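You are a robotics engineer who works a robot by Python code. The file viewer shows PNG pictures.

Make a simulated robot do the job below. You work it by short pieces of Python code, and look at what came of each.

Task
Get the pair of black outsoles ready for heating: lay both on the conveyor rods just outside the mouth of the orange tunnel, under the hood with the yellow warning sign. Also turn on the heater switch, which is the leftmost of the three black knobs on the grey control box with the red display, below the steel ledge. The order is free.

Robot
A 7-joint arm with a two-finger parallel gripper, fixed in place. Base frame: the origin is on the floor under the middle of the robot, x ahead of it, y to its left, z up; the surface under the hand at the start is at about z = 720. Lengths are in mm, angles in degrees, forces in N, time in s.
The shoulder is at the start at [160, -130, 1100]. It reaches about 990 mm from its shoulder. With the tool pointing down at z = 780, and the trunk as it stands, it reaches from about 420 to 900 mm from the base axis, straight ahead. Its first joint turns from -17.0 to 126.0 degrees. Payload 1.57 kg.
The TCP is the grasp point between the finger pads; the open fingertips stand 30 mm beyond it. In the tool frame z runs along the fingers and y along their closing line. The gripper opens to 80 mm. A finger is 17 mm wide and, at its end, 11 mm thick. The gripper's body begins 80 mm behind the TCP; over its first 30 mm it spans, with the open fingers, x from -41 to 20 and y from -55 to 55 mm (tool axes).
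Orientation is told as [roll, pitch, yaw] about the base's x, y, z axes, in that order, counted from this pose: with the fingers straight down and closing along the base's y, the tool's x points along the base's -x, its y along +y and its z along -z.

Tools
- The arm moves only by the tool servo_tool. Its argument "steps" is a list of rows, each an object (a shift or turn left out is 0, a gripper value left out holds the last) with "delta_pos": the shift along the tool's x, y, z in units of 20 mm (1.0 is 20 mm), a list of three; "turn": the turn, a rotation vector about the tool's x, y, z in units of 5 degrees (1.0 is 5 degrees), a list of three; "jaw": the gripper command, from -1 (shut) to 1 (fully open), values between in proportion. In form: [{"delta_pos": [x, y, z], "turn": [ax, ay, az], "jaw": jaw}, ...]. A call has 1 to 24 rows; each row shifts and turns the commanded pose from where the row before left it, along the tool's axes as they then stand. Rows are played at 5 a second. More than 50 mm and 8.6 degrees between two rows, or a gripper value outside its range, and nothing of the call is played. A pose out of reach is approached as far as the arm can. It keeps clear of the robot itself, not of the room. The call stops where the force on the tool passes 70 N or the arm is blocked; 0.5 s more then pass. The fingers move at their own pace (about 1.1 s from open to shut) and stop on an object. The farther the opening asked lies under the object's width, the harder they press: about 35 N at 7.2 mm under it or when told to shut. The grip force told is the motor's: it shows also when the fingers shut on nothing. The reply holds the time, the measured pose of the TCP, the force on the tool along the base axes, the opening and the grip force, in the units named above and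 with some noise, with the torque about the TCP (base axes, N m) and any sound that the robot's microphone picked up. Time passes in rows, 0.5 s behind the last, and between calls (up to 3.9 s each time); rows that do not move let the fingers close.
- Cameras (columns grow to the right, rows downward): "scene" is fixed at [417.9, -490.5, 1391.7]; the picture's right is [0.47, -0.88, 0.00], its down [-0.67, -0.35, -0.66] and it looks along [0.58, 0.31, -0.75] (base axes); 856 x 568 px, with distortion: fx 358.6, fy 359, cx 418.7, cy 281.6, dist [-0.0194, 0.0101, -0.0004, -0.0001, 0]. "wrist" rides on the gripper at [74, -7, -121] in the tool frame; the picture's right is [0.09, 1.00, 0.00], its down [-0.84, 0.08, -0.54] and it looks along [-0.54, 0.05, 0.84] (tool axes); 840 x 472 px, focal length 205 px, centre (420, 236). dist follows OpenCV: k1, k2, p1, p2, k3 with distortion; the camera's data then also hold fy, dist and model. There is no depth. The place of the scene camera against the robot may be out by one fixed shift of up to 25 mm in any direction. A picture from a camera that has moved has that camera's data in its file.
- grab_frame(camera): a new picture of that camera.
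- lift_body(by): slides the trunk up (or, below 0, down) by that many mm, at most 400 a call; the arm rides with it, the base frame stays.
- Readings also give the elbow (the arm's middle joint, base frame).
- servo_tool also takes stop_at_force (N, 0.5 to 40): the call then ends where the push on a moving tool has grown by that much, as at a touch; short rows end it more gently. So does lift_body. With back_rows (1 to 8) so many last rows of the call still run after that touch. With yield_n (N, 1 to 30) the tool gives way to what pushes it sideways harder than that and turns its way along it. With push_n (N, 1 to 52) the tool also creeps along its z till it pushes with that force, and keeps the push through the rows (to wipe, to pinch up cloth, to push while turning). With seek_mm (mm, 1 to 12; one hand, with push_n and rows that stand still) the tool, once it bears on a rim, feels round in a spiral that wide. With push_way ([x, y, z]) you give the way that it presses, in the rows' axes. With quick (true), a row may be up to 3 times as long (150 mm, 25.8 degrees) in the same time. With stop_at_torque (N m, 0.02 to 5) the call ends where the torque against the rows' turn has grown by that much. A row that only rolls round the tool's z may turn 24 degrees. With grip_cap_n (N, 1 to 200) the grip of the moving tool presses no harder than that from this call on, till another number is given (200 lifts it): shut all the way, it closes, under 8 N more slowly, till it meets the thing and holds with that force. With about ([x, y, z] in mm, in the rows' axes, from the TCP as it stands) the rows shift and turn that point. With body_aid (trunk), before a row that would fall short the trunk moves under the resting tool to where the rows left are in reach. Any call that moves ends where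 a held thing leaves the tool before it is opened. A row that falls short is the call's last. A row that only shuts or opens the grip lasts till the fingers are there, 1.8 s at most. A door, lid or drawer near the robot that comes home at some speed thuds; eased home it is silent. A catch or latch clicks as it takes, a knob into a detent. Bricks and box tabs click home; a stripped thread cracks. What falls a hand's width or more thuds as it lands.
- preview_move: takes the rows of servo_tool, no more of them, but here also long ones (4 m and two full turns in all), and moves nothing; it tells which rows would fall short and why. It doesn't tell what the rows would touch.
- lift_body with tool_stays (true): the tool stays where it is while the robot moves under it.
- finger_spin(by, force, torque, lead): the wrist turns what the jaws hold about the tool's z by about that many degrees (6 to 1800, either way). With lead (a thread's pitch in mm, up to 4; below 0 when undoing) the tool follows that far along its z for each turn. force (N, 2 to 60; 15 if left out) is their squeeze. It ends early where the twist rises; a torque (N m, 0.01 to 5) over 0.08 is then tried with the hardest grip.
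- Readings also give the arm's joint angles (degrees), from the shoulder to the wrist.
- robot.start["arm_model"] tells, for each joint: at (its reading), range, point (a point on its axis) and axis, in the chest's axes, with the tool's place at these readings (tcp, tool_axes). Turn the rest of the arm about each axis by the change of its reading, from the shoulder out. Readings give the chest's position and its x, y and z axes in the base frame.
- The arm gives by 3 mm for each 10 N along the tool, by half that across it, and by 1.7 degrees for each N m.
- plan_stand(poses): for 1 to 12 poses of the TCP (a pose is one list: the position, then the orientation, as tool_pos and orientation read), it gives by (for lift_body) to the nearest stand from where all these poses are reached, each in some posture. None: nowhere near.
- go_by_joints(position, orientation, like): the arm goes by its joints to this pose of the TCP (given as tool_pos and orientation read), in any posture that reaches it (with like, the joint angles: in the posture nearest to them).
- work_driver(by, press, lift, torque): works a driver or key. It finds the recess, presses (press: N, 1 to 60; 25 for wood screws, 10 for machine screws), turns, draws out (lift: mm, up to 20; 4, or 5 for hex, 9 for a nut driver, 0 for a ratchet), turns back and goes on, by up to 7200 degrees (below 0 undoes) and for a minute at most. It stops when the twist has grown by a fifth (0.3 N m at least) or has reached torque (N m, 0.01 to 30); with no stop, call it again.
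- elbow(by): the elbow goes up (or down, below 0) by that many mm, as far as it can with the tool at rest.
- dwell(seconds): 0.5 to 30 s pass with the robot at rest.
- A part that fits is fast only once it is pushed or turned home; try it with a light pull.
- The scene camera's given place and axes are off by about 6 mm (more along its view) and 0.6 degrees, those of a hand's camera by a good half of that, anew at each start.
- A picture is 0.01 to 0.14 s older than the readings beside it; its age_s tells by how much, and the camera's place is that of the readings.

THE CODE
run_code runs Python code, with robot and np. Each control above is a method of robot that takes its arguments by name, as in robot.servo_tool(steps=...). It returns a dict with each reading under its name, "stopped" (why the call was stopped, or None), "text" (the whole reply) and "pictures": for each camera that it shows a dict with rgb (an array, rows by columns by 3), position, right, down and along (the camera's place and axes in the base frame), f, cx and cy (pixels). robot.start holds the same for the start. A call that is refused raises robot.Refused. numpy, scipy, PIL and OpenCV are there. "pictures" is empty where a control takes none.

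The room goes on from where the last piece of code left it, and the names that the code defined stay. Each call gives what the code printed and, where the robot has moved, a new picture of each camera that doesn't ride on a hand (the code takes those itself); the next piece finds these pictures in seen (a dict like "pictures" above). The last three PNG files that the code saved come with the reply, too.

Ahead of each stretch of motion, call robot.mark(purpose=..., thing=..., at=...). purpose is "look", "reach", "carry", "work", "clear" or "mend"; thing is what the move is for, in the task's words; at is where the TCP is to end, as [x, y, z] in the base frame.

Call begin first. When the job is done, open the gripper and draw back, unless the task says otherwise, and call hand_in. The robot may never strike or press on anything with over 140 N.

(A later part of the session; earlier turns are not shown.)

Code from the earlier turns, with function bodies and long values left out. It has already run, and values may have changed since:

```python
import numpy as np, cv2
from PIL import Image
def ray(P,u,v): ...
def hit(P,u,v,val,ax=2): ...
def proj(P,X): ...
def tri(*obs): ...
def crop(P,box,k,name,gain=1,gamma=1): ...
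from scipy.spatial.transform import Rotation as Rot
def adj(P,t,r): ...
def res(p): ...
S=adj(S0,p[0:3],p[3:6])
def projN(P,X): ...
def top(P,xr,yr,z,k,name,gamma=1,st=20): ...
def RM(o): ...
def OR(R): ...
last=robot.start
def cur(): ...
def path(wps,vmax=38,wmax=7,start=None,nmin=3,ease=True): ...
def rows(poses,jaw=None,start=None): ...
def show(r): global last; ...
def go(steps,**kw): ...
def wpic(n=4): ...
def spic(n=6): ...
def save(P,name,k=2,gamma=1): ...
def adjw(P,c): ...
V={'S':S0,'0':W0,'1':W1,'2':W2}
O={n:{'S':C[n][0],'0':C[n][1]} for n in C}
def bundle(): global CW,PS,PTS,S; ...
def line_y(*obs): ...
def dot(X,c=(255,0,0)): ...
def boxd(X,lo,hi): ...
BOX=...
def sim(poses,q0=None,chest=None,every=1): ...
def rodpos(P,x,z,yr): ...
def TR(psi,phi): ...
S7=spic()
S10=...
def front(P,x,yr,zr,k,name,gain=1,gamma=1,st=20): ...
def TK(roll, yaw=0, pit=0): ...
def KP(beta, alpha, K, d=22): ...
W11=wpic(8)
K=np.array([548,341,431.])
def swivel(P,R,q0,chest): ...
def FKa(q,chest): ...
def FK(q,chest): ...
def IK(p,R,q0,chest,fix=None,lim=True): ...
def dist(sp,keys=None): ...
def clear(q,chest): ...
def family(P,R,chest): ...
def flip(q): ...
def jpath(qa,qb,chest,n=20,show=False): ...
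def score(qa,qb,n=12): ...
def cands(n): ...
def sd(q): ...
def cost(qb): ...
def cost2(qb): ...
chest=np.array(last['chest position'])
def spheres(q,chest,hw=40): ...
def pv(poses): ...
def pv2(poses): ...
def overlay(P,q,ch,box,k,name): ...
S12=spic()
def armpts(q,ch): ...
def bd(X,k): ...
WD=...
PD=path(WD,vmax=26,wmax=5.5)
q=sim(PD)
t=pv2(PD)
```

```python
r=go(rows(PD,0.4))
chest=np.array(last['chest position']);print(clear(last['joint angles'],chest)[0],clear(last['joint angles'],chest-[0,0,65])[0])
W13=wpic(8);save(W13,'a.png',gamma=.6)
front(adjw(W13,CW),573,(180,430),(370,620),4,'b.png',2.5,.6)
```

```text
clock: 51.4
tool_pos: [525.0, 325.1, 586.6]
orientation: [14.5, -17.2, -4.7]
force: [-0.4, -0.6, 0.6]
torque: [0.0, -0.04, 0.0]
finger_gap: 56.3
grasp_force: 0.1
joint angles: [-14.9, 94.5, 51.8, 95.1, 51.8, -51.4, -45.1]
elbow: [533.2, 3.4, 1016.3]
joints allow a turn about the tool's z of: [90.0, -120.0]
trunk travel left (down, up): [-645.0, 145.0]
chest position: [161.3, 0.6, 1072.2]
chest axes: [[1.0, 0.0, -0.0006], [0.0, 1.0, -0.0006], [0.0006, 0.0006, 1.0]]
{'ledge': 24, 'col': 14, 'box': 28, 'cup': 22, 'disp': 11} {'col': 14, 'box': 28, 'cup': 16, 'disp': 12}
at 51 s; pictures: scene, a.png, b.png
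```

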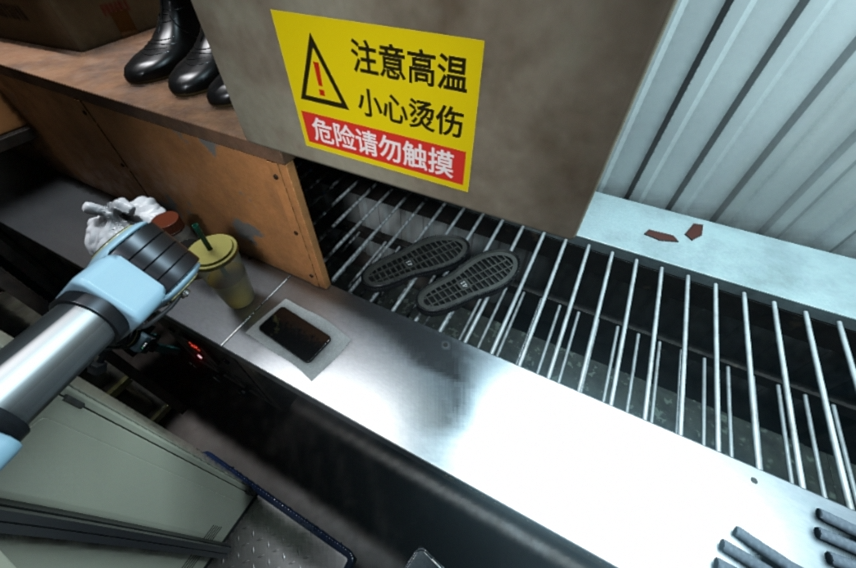

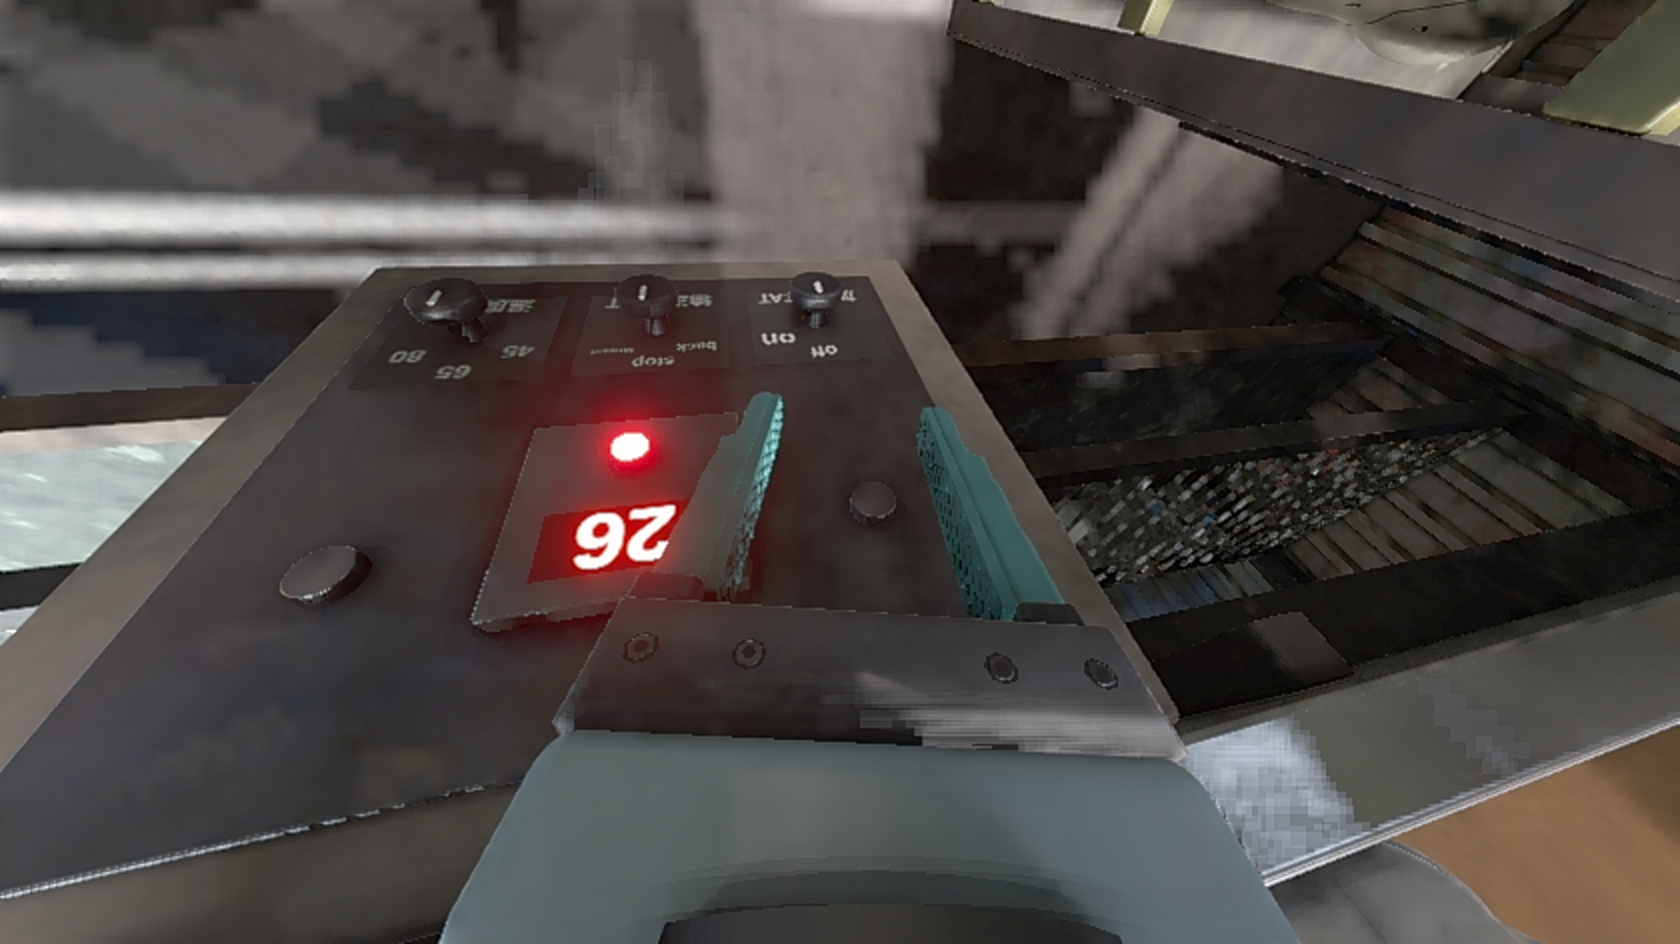

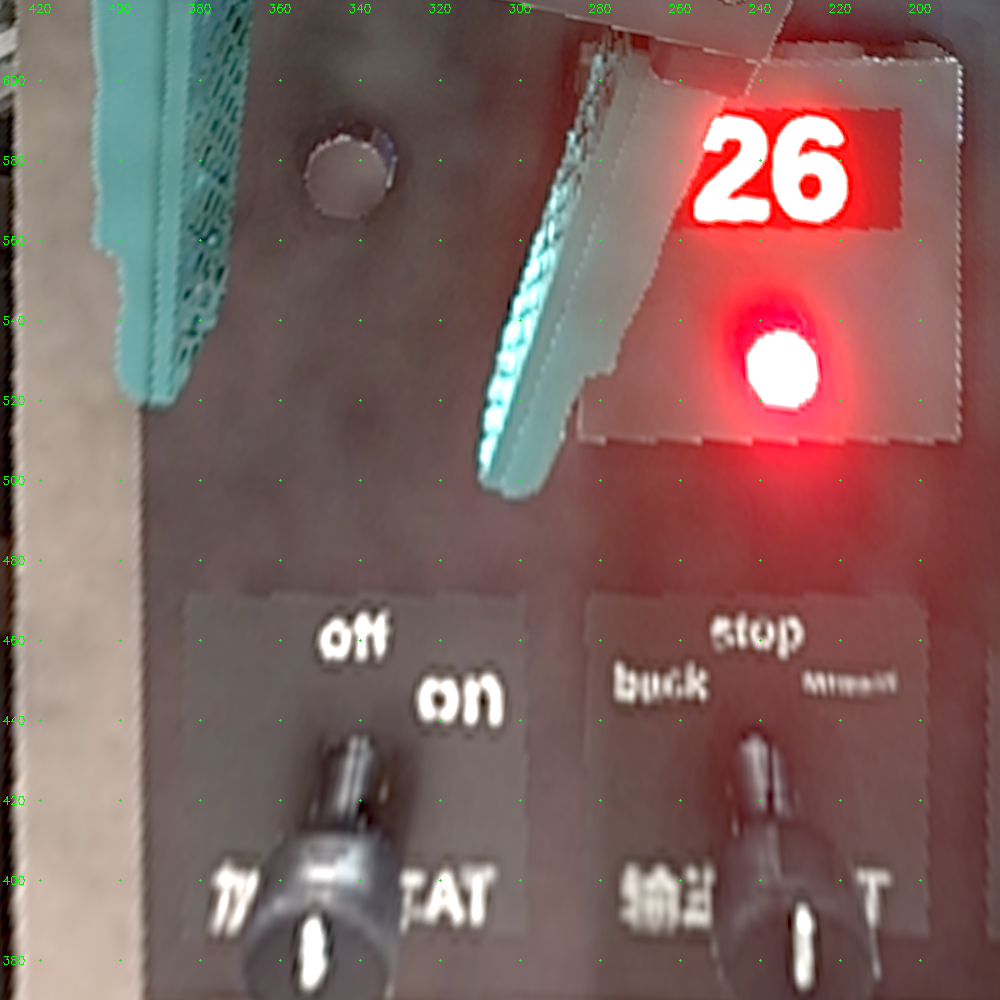

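```python
r=show(robot.lift_body(by=-68))
chest=np.array(last['chest position']);print(clear(last['joint angles'],chest)[0])
W14=wpic(8);save(W14,'a.png',gamma=.6)
crop(W13,(290,115,470,205),8,'b.png',2.5,.6)
crop(W14,(270,130,490,250),7,'c.png',2.5,.6)
```

```text
clock: 52.8
tool_pos: [525.4, 324.7, 517.2]
orientation: [14.7, -17.3, -4.7]
force: [0.0, -0.9, -1.1]
torque: [0.03, -0.01, 0.02]
finger_gap: 56.3
grasp_force: 0.1
joint angles: [-14.9, 94.5, 51.8, 95.1, 51.6, -51.4, -44.9]
elbow: [540.8, 0.4, 950.2]
trunk travel left (down, up): [-577.0, 213.0]
chest position: [161.3, 0.4, 1004.2]
chest axes: [[1.0, 0.0, -0.0006], [0.0, 1.0, -0.0006], [0.0006, 0.0006, 1.0]]
{'col': 14, 'box': 28, 'cup': 16, 'disp': 12}
at 53 s; pictures: scene, a.png, b.png, c.png
```

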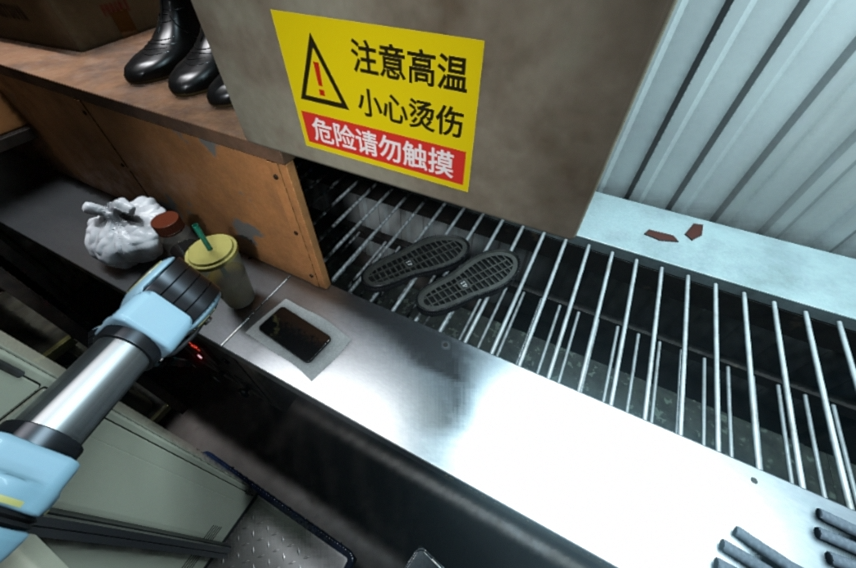

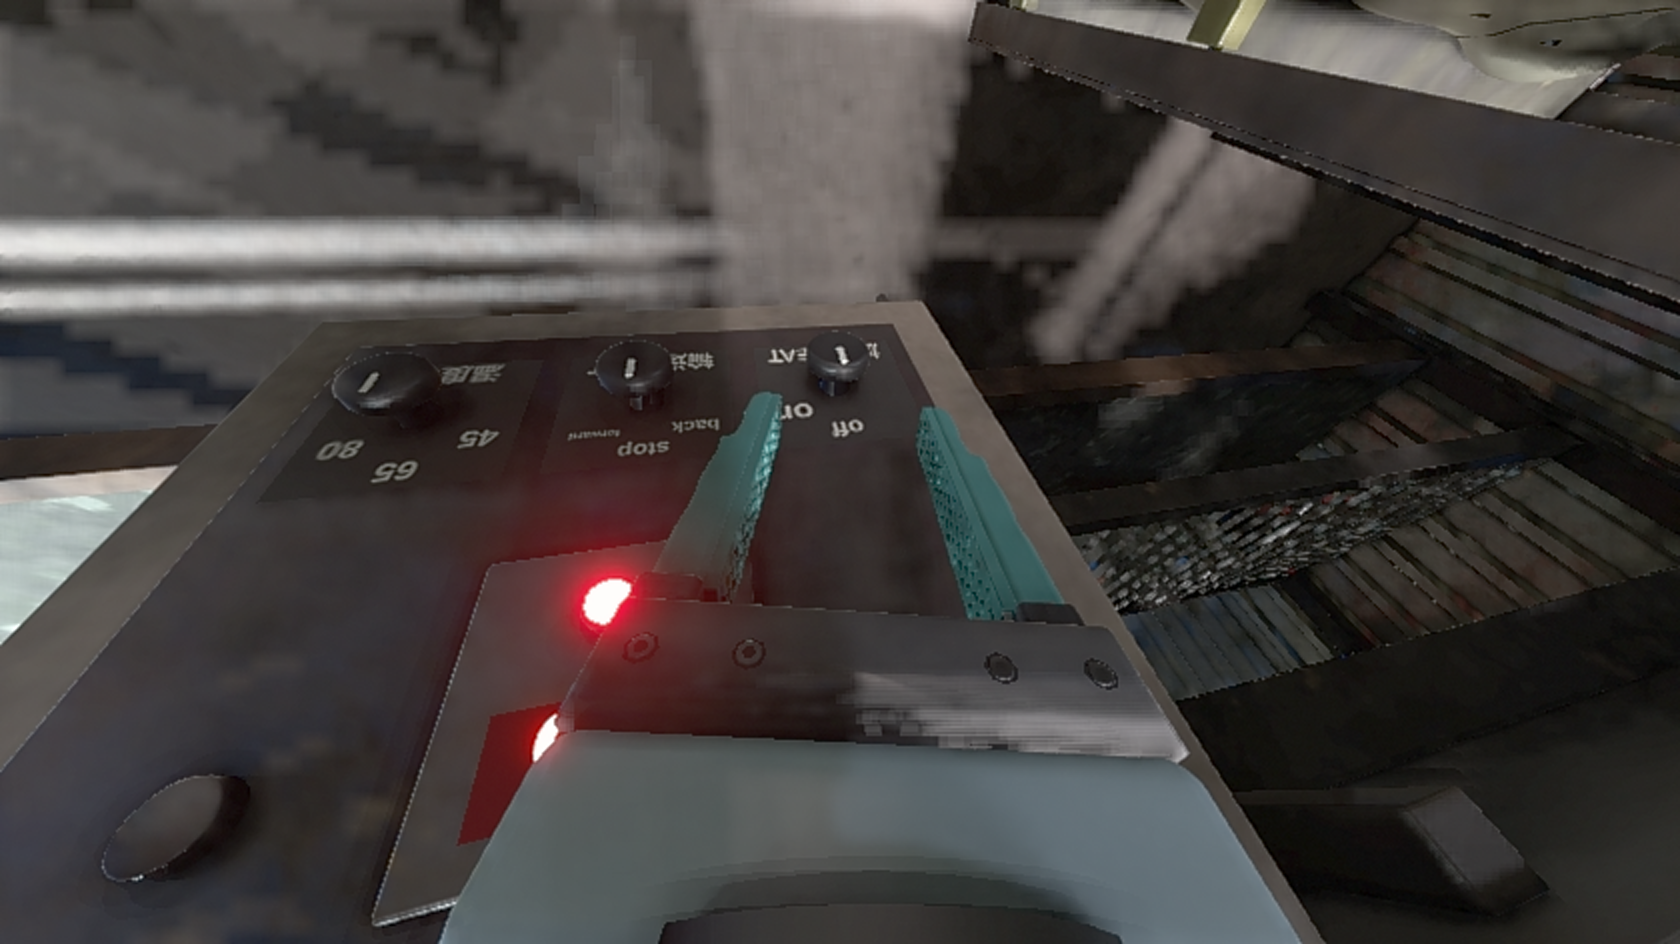

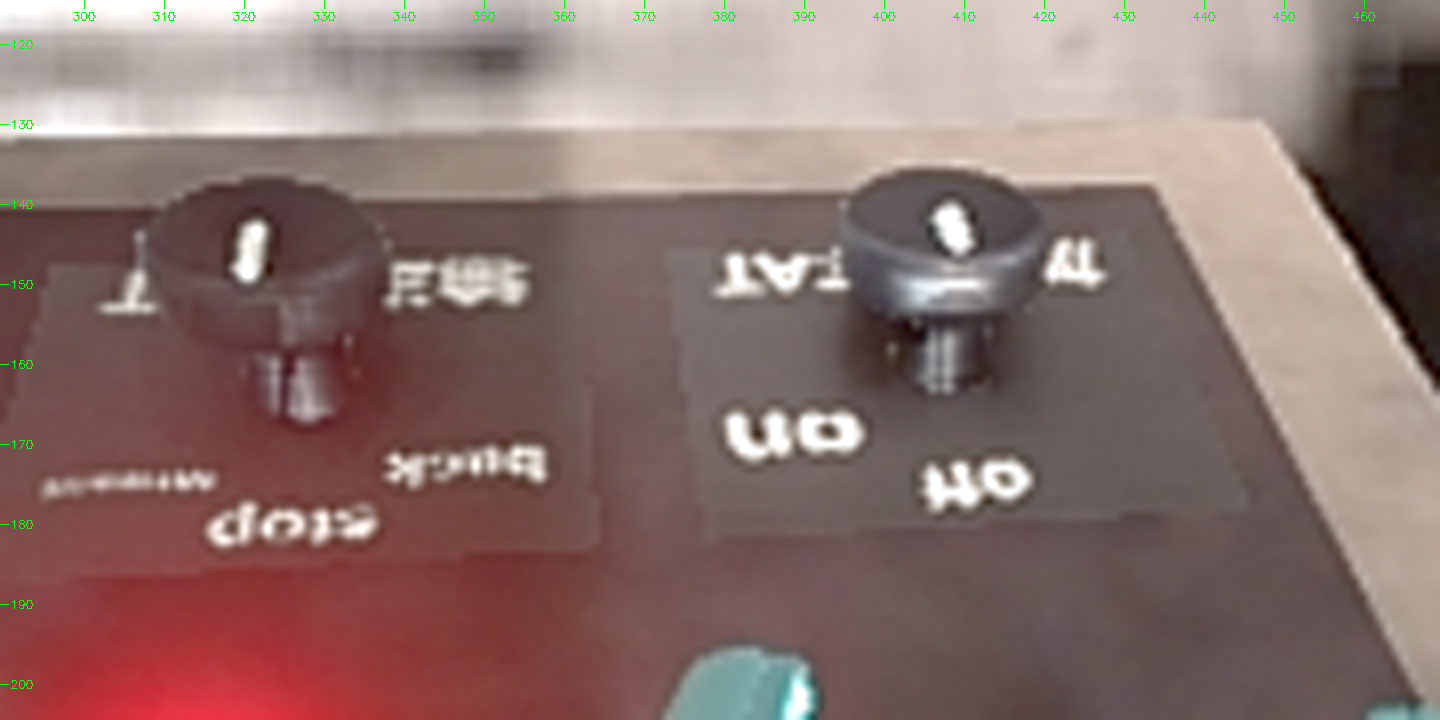

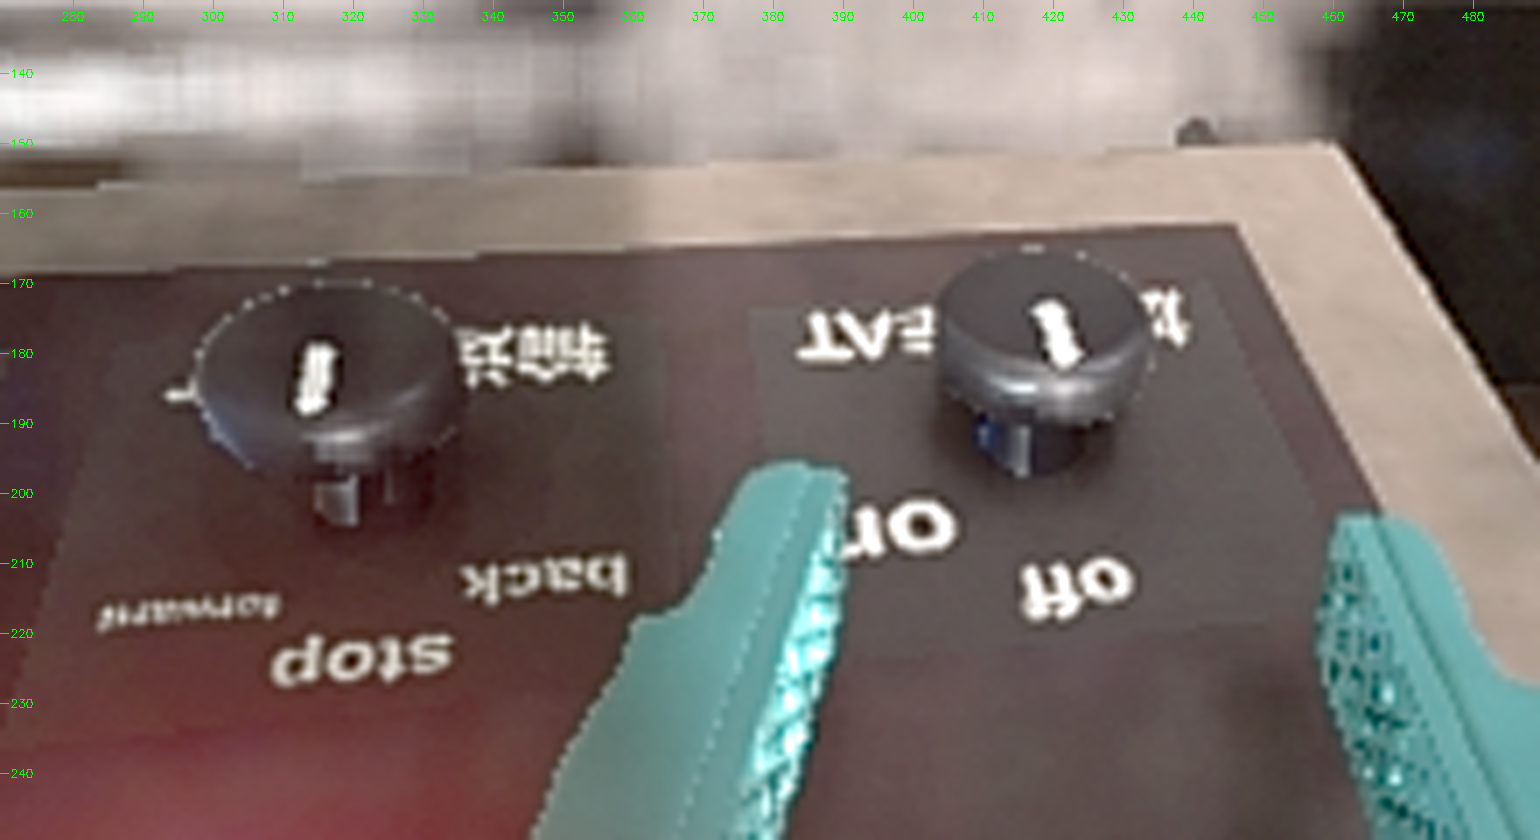

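```python
V.update({'11':W11,'13':W13,'14':W14})
O['pL']={'11':(493.8,111.6),'13':(408.6,143.0),'14':(420.5,177.2)}
O['pM']={'11':(440.2,105.9),'13':(321,145.9),'14':(314.6,183.6)}
O['pR']={'11':(384.9,99.8),'13':(216.7,148.2),'14':(184.7,191.2)}
O['off']={'11':(491.1,132.9),'13':(411.5,175),'14':(423.4,213.5)}
O['o']={'13':(393.4,168.4),'14':(401.1,204.5)}
O['stop']={'13':(326,180.3),'14':(321.2,223.6)}
O['bcL']={'11':(516,115.5),'13':(447.3,129.5),'14':(460.2,149.8)}
O['bcR']={'11':(353,99),'13':(187.7,134.2),'14':(160.7,161.2),'S':(282,411)}
O['lamp']={'11':(440.9,136.4),'13':(314.2,222.7),'S':(199,356)}
O['seam']['11']=(265.5,205.5)
CW0=CW.copy();cs=bundle()
for n in('pL','pM','pR','off','o','stop','bcL','bcR','lamp','seam'):print(n,PTS[n])
def circ(P,c,r,x):
    th=np.linspace(0,2*np.pi,60);return np.array([proj(P,[x,c[0]+r*np.cos(t),c[1]+r*np.sin(t)]) for t in th])
def ov(P,box,k,name,c,r,xs):
    crop(P,box,k,name,2.5,.6);im=np.array(Image.open(name))
    for x,col in zip(xs,[(255,0,0),(0,255,255),(255,255,0)]):cv2.polylines(im,[((circ(P,c,r,x)+.5-box[:2])*k).astype(np.int32)],True,col,1)
    Image.fromarray(im).save(name)
pl=PTS['pL'];c=(pl[1],PTS['off'][2]-30.5)
ov(cs['14'],np.array([390,150,450,220]),14,'a.png',c,16,[pl[0]+2,pl[0]+11])
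front(cs['14'],pl[0]+.5,(310,375),(400,465),14,'b.png',2.5,.6,5)
front(cs['13'],pl[0]+.5,(310,375),(400,465),14,'c.png',2.5,.6,5)
print(c,cur()[0])
```

```text
[2.11, 4.42, -21.37, 0.35, 0.68, -0.28, -2.11, -1.66, -3.29, 0.31, -0.52, 0.07] 22.381454201606708 1.7859806856621878
pL [541.5 340.2 441.2]
pM [542.2 241.5 440.7]
pR [542.3 142.  440.2]
off [570.5 340.9 463.6]
o [571.8 320.4 445.7]
stop [571.3 240.8 463.5]
bcL [572.9 426.1 337.3]
bcR [574.   56.4 339. ]
lamp [553.5 241.  546.1]
seam [565.4  67.8 718.3]
(np.float64(340.151419451938), np.float64(433.06938781130896)) [525.4 324.7 517.2]
at 53 s; pictures: a.png, b.png, c.png
```

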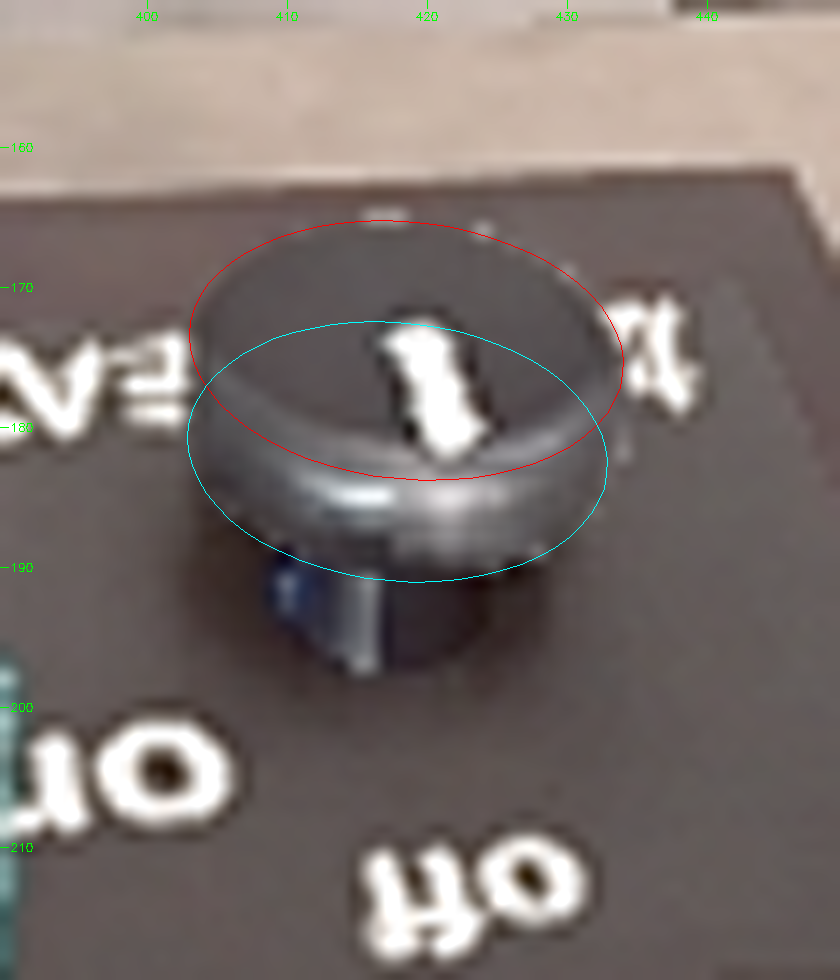

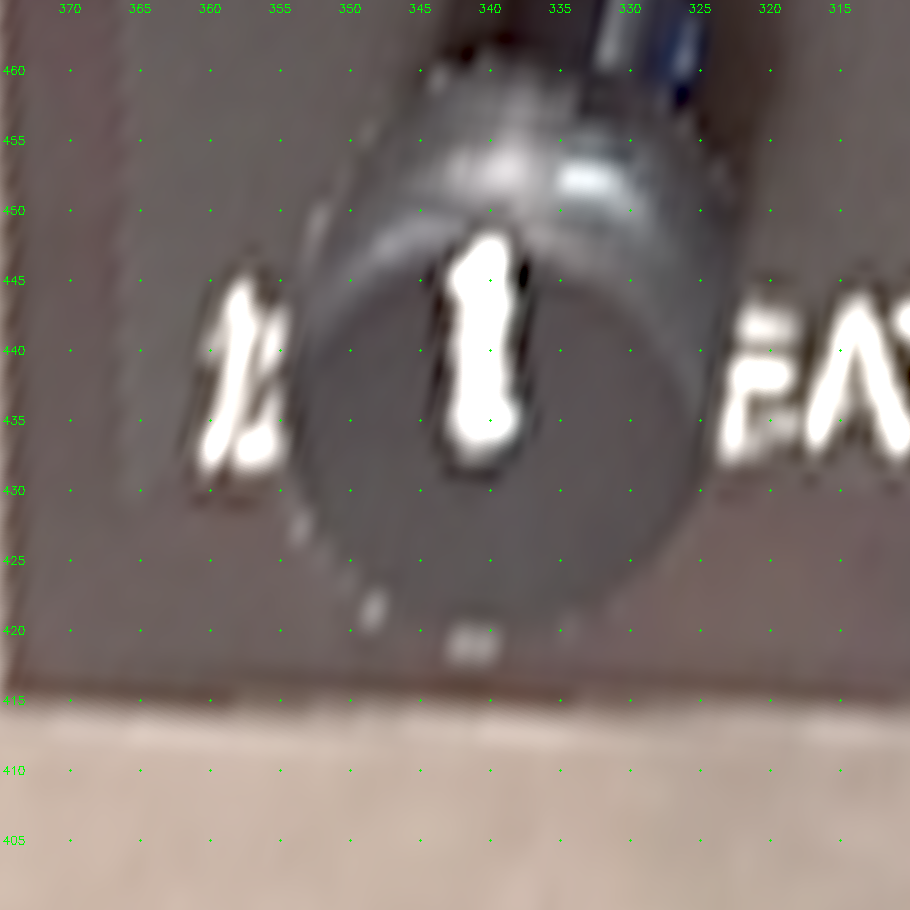

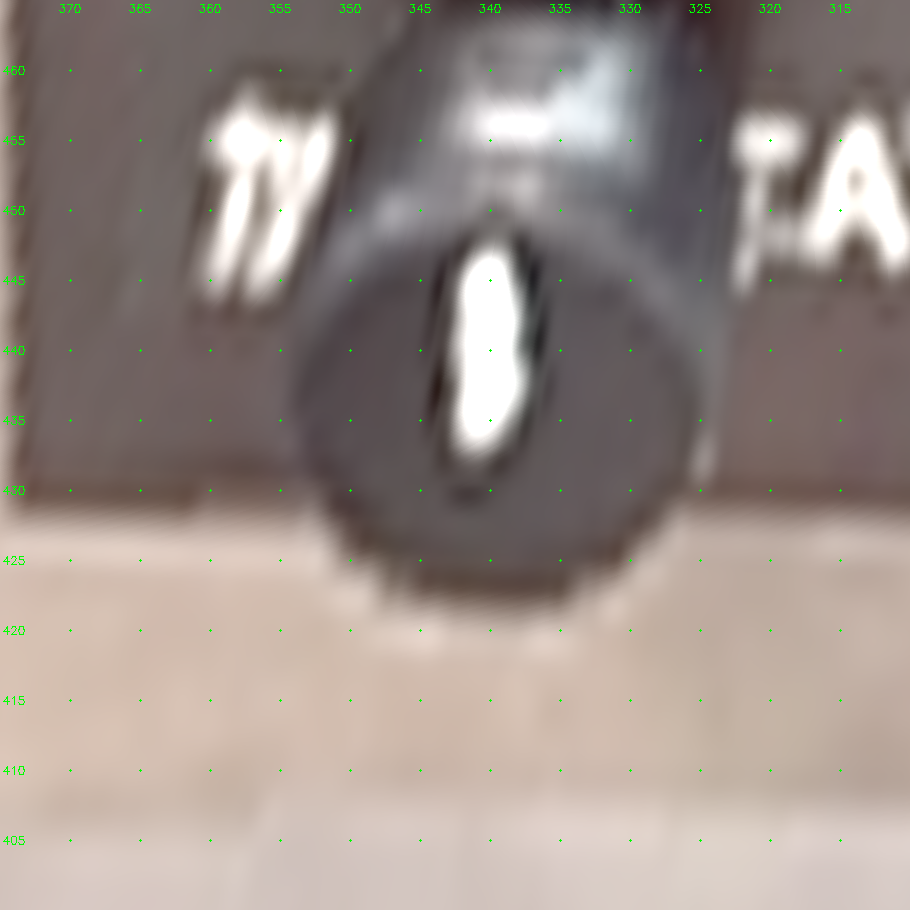

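```python
K=np.array([548,340,432.5]);BOX['kM']=([541,224,416],[575,257,449])
for al in (26,27,28,29):
    for b0 in (80,77,74):
      for st in (5,7.5):
        pre=path([([531,332,482],KP(b0,(18+al)/2+1,K)[1]),KP(b0,al,K)],vmax=18,wmax=5)
        fin=[KP(b,al,K) for b in np.arange(b0-st,b0-60.1,-st)]
        print(al,b0,st,'grip row',len(pre),'of',len(pre+fin),pv2(pre+fin)[:90])
```

```text
26 80 5 grip row 6 of 18 every row is in reach
26 80 7.5 grip row 6 of 14 row 10 (row 10: the arm would meet the robot's body; short by 2.0 mm and 7.0 degrees; anot
26 77 5 grip row 6 of 18 every row is in reach
26 77 7.5 grip row 6 of 14 row 9, 12 (row 9: the arm would meet the robot's body; short by 1.0 mm and 4.0 degrees; an
26 74 5 grip row 6 of 18 every row is in reach
26 74 7.5 grip row 6 of 14 row 10, 13 (row 10: the arm would meet the robot's body; short by 2.0 mm and 8.0 degrees; 
27 80 5 grip row 6 of 18 every row is in reach
27 80 7.5 grip row 6 of 14 row 10 (row 10: the arm would meet the robot's body; short by 2.0 mm and 7.0 degrees; anot
27 77 5 grip row 6 of 18 row 13 (row 13: the arm would meet the robot's body; short by 2.0 mm and 5.0 degrees; anot
27 77 7.5 grip row 6 of 14 row 10 (row 10: the arm would meet the robot's body; short by 2.0 mm and 7.0 degrees; anot
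27 74 5 grip row 6 of 18 every row is in reach
27 74 7.5 grip row 6 of 14 row 12 (row 12: the arm would meet the robot's body; short by 1.0 mm and 4.0 degrees; anot
28 80 5 grip row 6 of 18 row 18 (row 18: the arm would meet the robot's body; short by 2.0 mm and 5.0 degrees; anot
28 80 7.5 grip row 6 of 14 row 10, 13 (row 10: the arm would meet the robot's body; short by 1.0 mm and 3.0 degrees; 
28 77 5 grip row 6 of 18 row 13 (row 13: the arm would meet the robot's body; short by 1.0 mm and 5.0 degrees; anot
28 77 7.5 grip row 6 of 14 row 9, 13 (row 9: the arm would meet the robot's body; short by 1.0 mm and 3.0 degrees; an
28 74 5 grip row 6 of 18 row 17 (row 17: the arm would meet the robot's body; short by 2.0 mm and 5.0 degrees; anot
28 74 7.5 grip row 6 of 14 row 9 (row 9: the arm would meet the robot's body; short by 1.0 mm and 3.0 degrees; anothe
29 80 5 grip row 6 of 18 row 18 (row 18: the arm would meet the robot's body; short by 2.0 mm and 5.0 degrees; anot
29 80 7.5 grip row 6 of 14 row 10, 14 (row 10: the arm would meet the robot's body; short by 2.0 mm and 7.0 degrees; 
29 77 5 grip row 6 of 18 row 13 (row 13: the arm would meet the robot's body; short by 2.0 mm and 5.0 degrees; anot
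29 77 7.5 grip row 6 of 14 row 10, 14 (row 10: the arm would meet the robot's body; short by 2.0 mm and 8.0 degrees; 
29 74 5 grip row 6 of 18 row 13, 18 (row 13: the arm would meet the robot's body; short by 2.0 mm and 5.0 degrees; 
29 74 7.5 grip row 6 of 14 row 10 (row 10: the arm would meet the robot's body; short by 2.0 mm and 7.0 degrees; anot
at 53 s; pictures: scene
```

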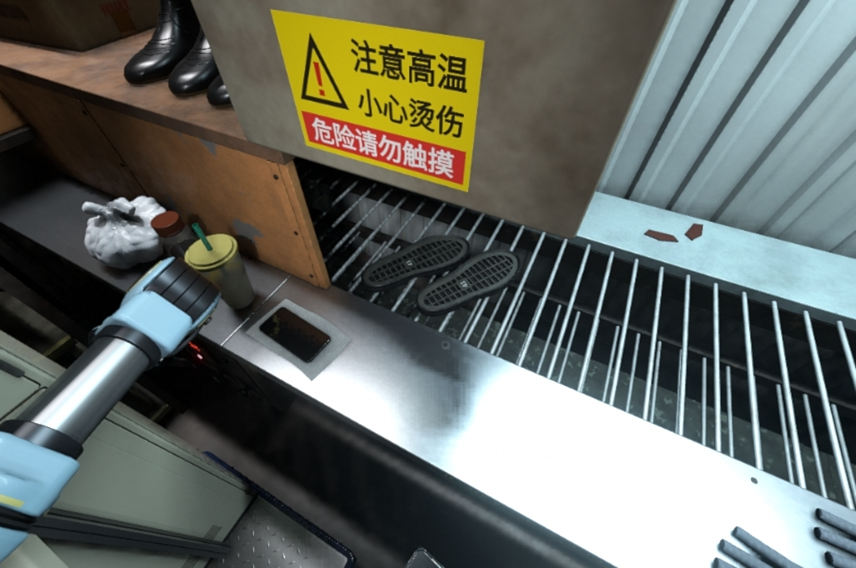

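```python
KG=np.array([547,340,432.5]);AL=27;D=22.5
pre=path([([531,332,482],KP(80,23.5,KG)[1]),KP(80,AL,KG,D)],vmax=16,wmax=5)
fin=[KP(b,AL,KG,D) for b in np.arange(76,19,-4)]
t=pv2(pre+fin);print(len(pre),t)
sim(pre)
if pv2(pre).startswith('every'):
    r=go(rows(pre,0.4),stop_at_force=8)
    chest=np.array(last['chest position']);print(clear(last['joint angles'],chest)[0],KP(80,AL,KG,D)[0],OR(KP(80,AL,KG,D)[1]))
    W15=wpic(8);save(W15,'a.png',gamma=.6)
    front(adjw(W15,CW),542,(295,385),(395,485),10,'b.png',2,.6,5)
```

```text
6 row 12, 18 (row 12: the arm would meet the robot's body; short by 1.0 mm and 4.0 degrees; another posture of the arm reaches the last pose; with body_aid the robot looks for a place from which the rows are in reach)
[526. 326. 511.] [ 14. -18.  -5.] q [-15.  97.  53.  94.  50. -54. -46.] e0.0 elb [536.   3. 935.] {'col': 13, 'box': 27, 'cup': 18, 'disp': 13}
[528. 329. 499.] [ 13. -20.  -5.] q [-15. 100.  55.  91.  48. -58. -48.] e0.0 elb [531.   2. 910.] {'col': 12, 'box': 24, 'cup': 23, 'disp': 14}
[531. 332. 485.] [ 11. -23.  -4.] q [-15. 105.  59.  89.  45. -62. -51.] e0.0 elb [523.   1. 880.] {'ledge': 37, 'col': 11, 'box': 21, 'cup': 31, 'disp': 15}
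[533. 334. 471.] [ 11. -24.  -5.] q [-15. 109.  61.  86.  41. -64. -53.] e0.0 elb [514.  -0. 857.] {'ledge': 28, 'col': 11, 'box': 18, 'cup': 39, 'disp': 15}
[535. 336. 459.] [ 11. -26.  -5.] q [-15. 112.  62.  84.  38. -66. -54.] e0.0 elb [507.  -2. 838.] {'ledge': 21, 'col': 12, 'box': 15, 'disp': 15}
[537. 337. 452.] [ 11. -27.  -5.] q [-15. 113.  63.  83.  36. -66. -54.] e0.0 elb [502.  -3. 829.] {'ledge': 17, 'col': 12, 'box': 13, 'disp': 15}
clock: 56.0
tool_pos: [536.9, 336.5, 453.3]
orientation: [11.2, -26.7, -4.8]
force: [0.0, -0.1, 0.2]
torque: [0.02, -0.04, -0.01]
finger_gap: 56.3
grasp_force: 0.0
joint angles: [-15.1, 112.0, 61.8, 83.8, 36.3, -65.8, -53.4]
elbow: [504.3, 0.6, 832.4]
joints allow a turn about the tool's z of: [10.0, -110.0]
trunk travel left (down, up): [-577.0, 213.0]
chest position: [162.1, 1.1, 1000.9]
chest axes: [[1.0, 0.0, -0.0005], [0.0, 1.0, -0.0006], [0.0005, 0.0006, 1.0]]
{'ledge': 17, 'col': 13, 'box': 11, 'disp': 14} [536.8 336.5 452.2] [ 11.2 -26.6  -5.1]
at 56 s; pictures: scene, a.png, b.png
```

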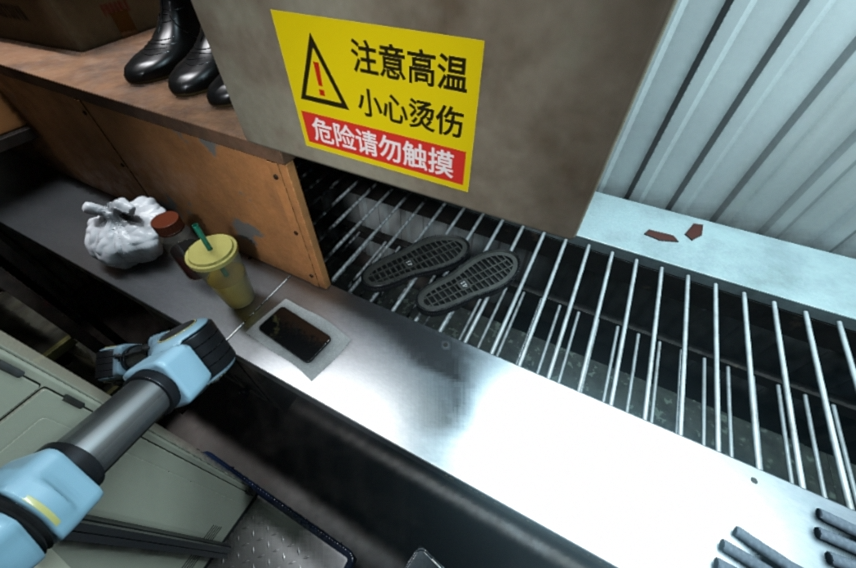

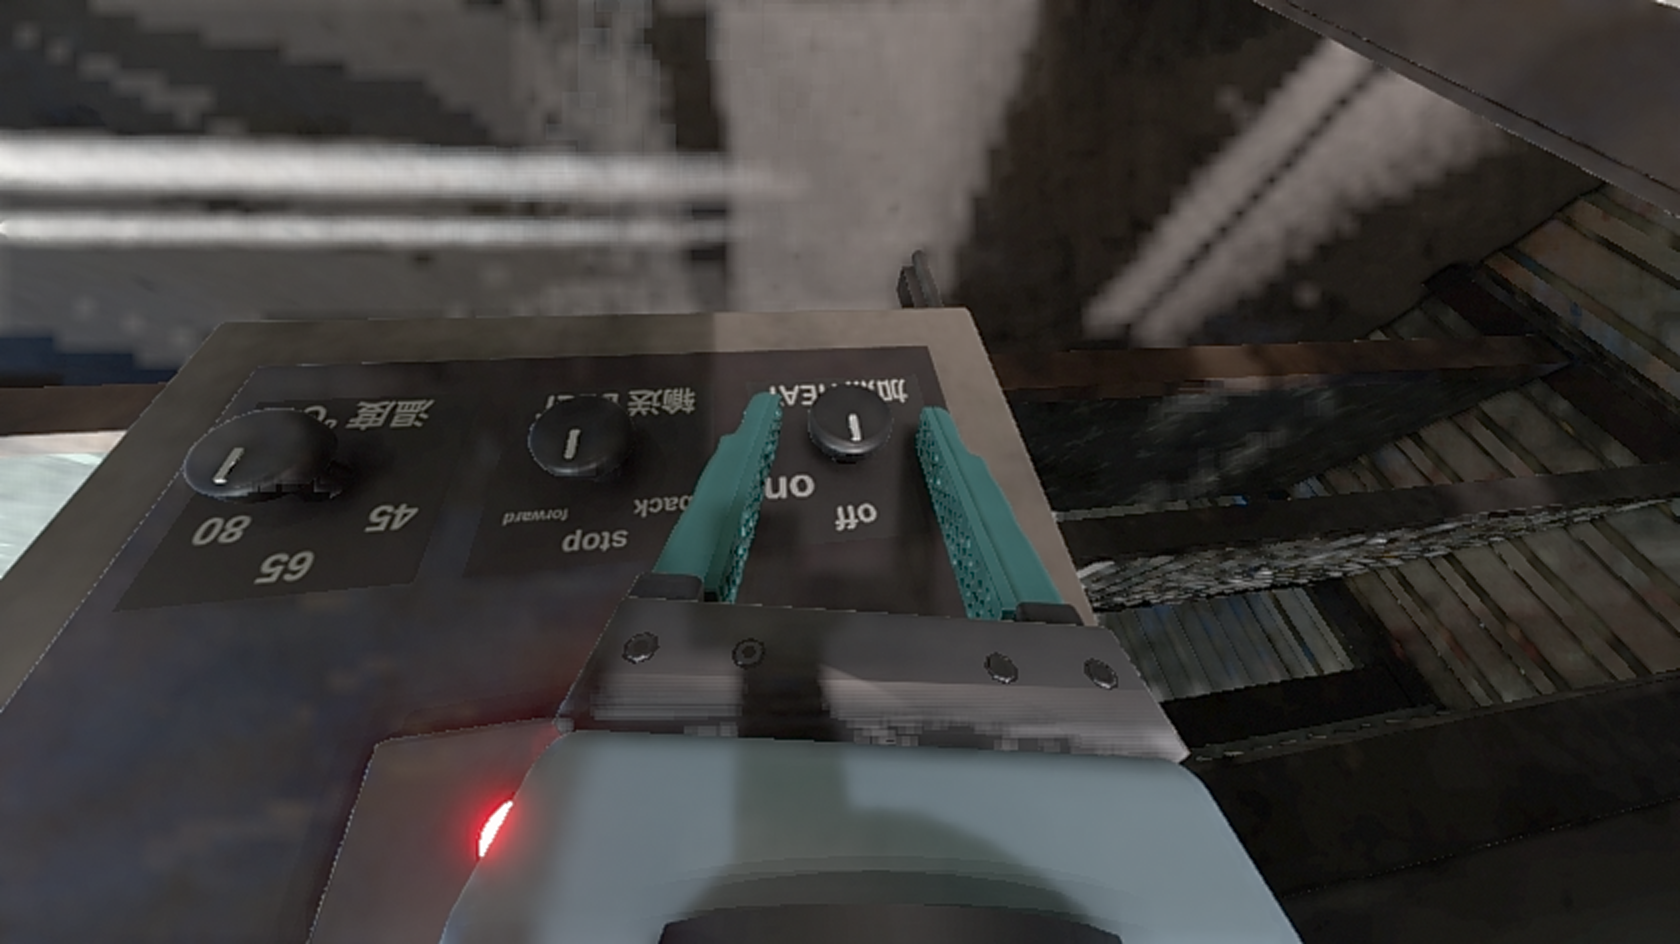

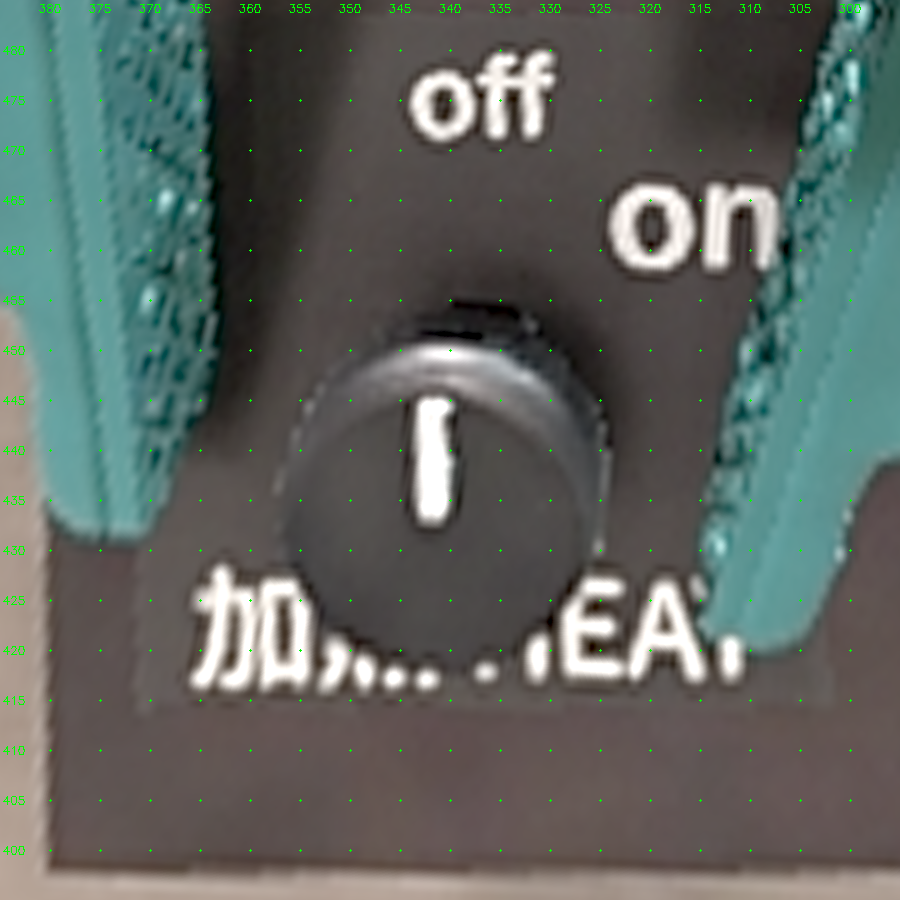

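```python
robot.mark(purpose='work',thing='heater switch (leftmost black knob)',at=[537,321,440])
r=go([{'jaw':-1},{}],grip_cap_n=25)
pg,Rg=cur();Kc=pg+Rg[:,2]*23.6;print(Kc)
def arc(angs):
    out=[]
    for a in angs:
        Q=Rot.from_euler('x',a,degrees=True).as_matrix();out.append((Kc+Q@(pg-Kc),Q@Rg))
    return out
for n in (12,13,14,15,16,18,20,22,24):
    print(n,pv2(arc(np.linspace(0,60,n+1)[1:]))[:80])
```

```text
clock: 57.6
tool_pos: [536.6, 335.2, 451.2]
orientation: [11.2, -26.6, -4.7]
force: [2.3, 1.7, -0.3]
mean force: [0.72, 0.49, 0.07]
torque: [-0.01, 0.01, -0.03]
finger_gap: 33.3
grasp_force: 20.8
joint angles: [-15.1, 112.0, 61.8, 83.7, 36.4, -65.6, -53.5]
elbow: [506.0, 0.6, 830.9]
joints allow a turn about the tool's z of: [10.0, -110.0]
trunk travel left (down, up): [-577.0, 213.0]
chest position: [162.2, 1.2, 1000.9]
chest axes: [[1.0, 0.0, -0.0006], [0.0, 1.0, -0.0007], [0.0006, 0.0007, 1.0]]
[547.3 338.9 430.5]
12 every row is in reach
13 row 11 (row 11: the arm would meet the robot's body; short by 1.0 mm and 4.0 deg
14 every row is in reach
15 row 6, 12 (row 6: the arm would meet the robot's body; short by 1.0 mm and 3.0 d
16 row 7 (row 7: the arm would meet the robot's body; short by 1.0 mm and 3.0 degre
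18 row 7 (row 7: the arm would meet the robot's body; short by 1.0 mm and 3.0 degre
20 every row is in reach
22 every row is in reach
24 every row is in reach
at 58 s; pictures: scene
```

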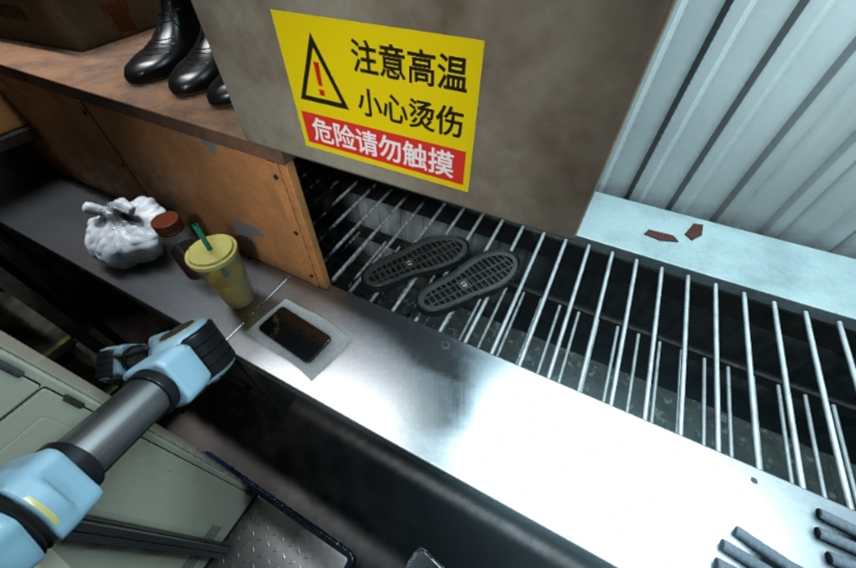

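```python
r=go(rows(arc(np.linspace(0,60,21)[1:])),stop_at_torque=0.7)
chest=np.array(last['chest position']);print(clear(last['joint angles'],chest)[0],bd(armpts(last['joint angles'],chest),'ledge'))
print('turned',np.degrees(Rot.from_matrix(cur()[1]@Rg.T).as_rotvec()))
W16=wpic(8);save(W16,'a.png',gamma=.6)
front(adjw(W16,CW),542,(215,385),(385,485),8,'b.png',2,.6,10)
```

```text
clock: 62.9
tool_pos: [536.6, 318.7, 439.6]
orientation: [67.3, -11.3, -24.8]
force: [2.3, -4.1, -0.8]
torque: [-0.19, 0.11, -0.02]
finger_gap: 33.3
grasp_force: 21.4
joint angles: [-5.6, 114.5, 37.8, 85.6, -41.2, -52.5, 32.7]
elbow: [507.9, -71.8, 805.2]
joints allow a turn about the tool's z of: [0.0, -210.0]
trunk travel left (down, up): [-577.0, 213.0]
chest position: [161.0, 1.8, 1002.8]
chest axes: [[1.0, 0.0002, -0.0008], [-0.0002, 1.0, -0.0005], [0.0008, 0.0005, 1.0]]
{'ledge': -13, 'col': 12, 'box': 13, 'disp': 15, 'kM': 9} 23
turned [54.8  0.  -0.3]
at 63 s; pictures: scene, a.png, b.png
```

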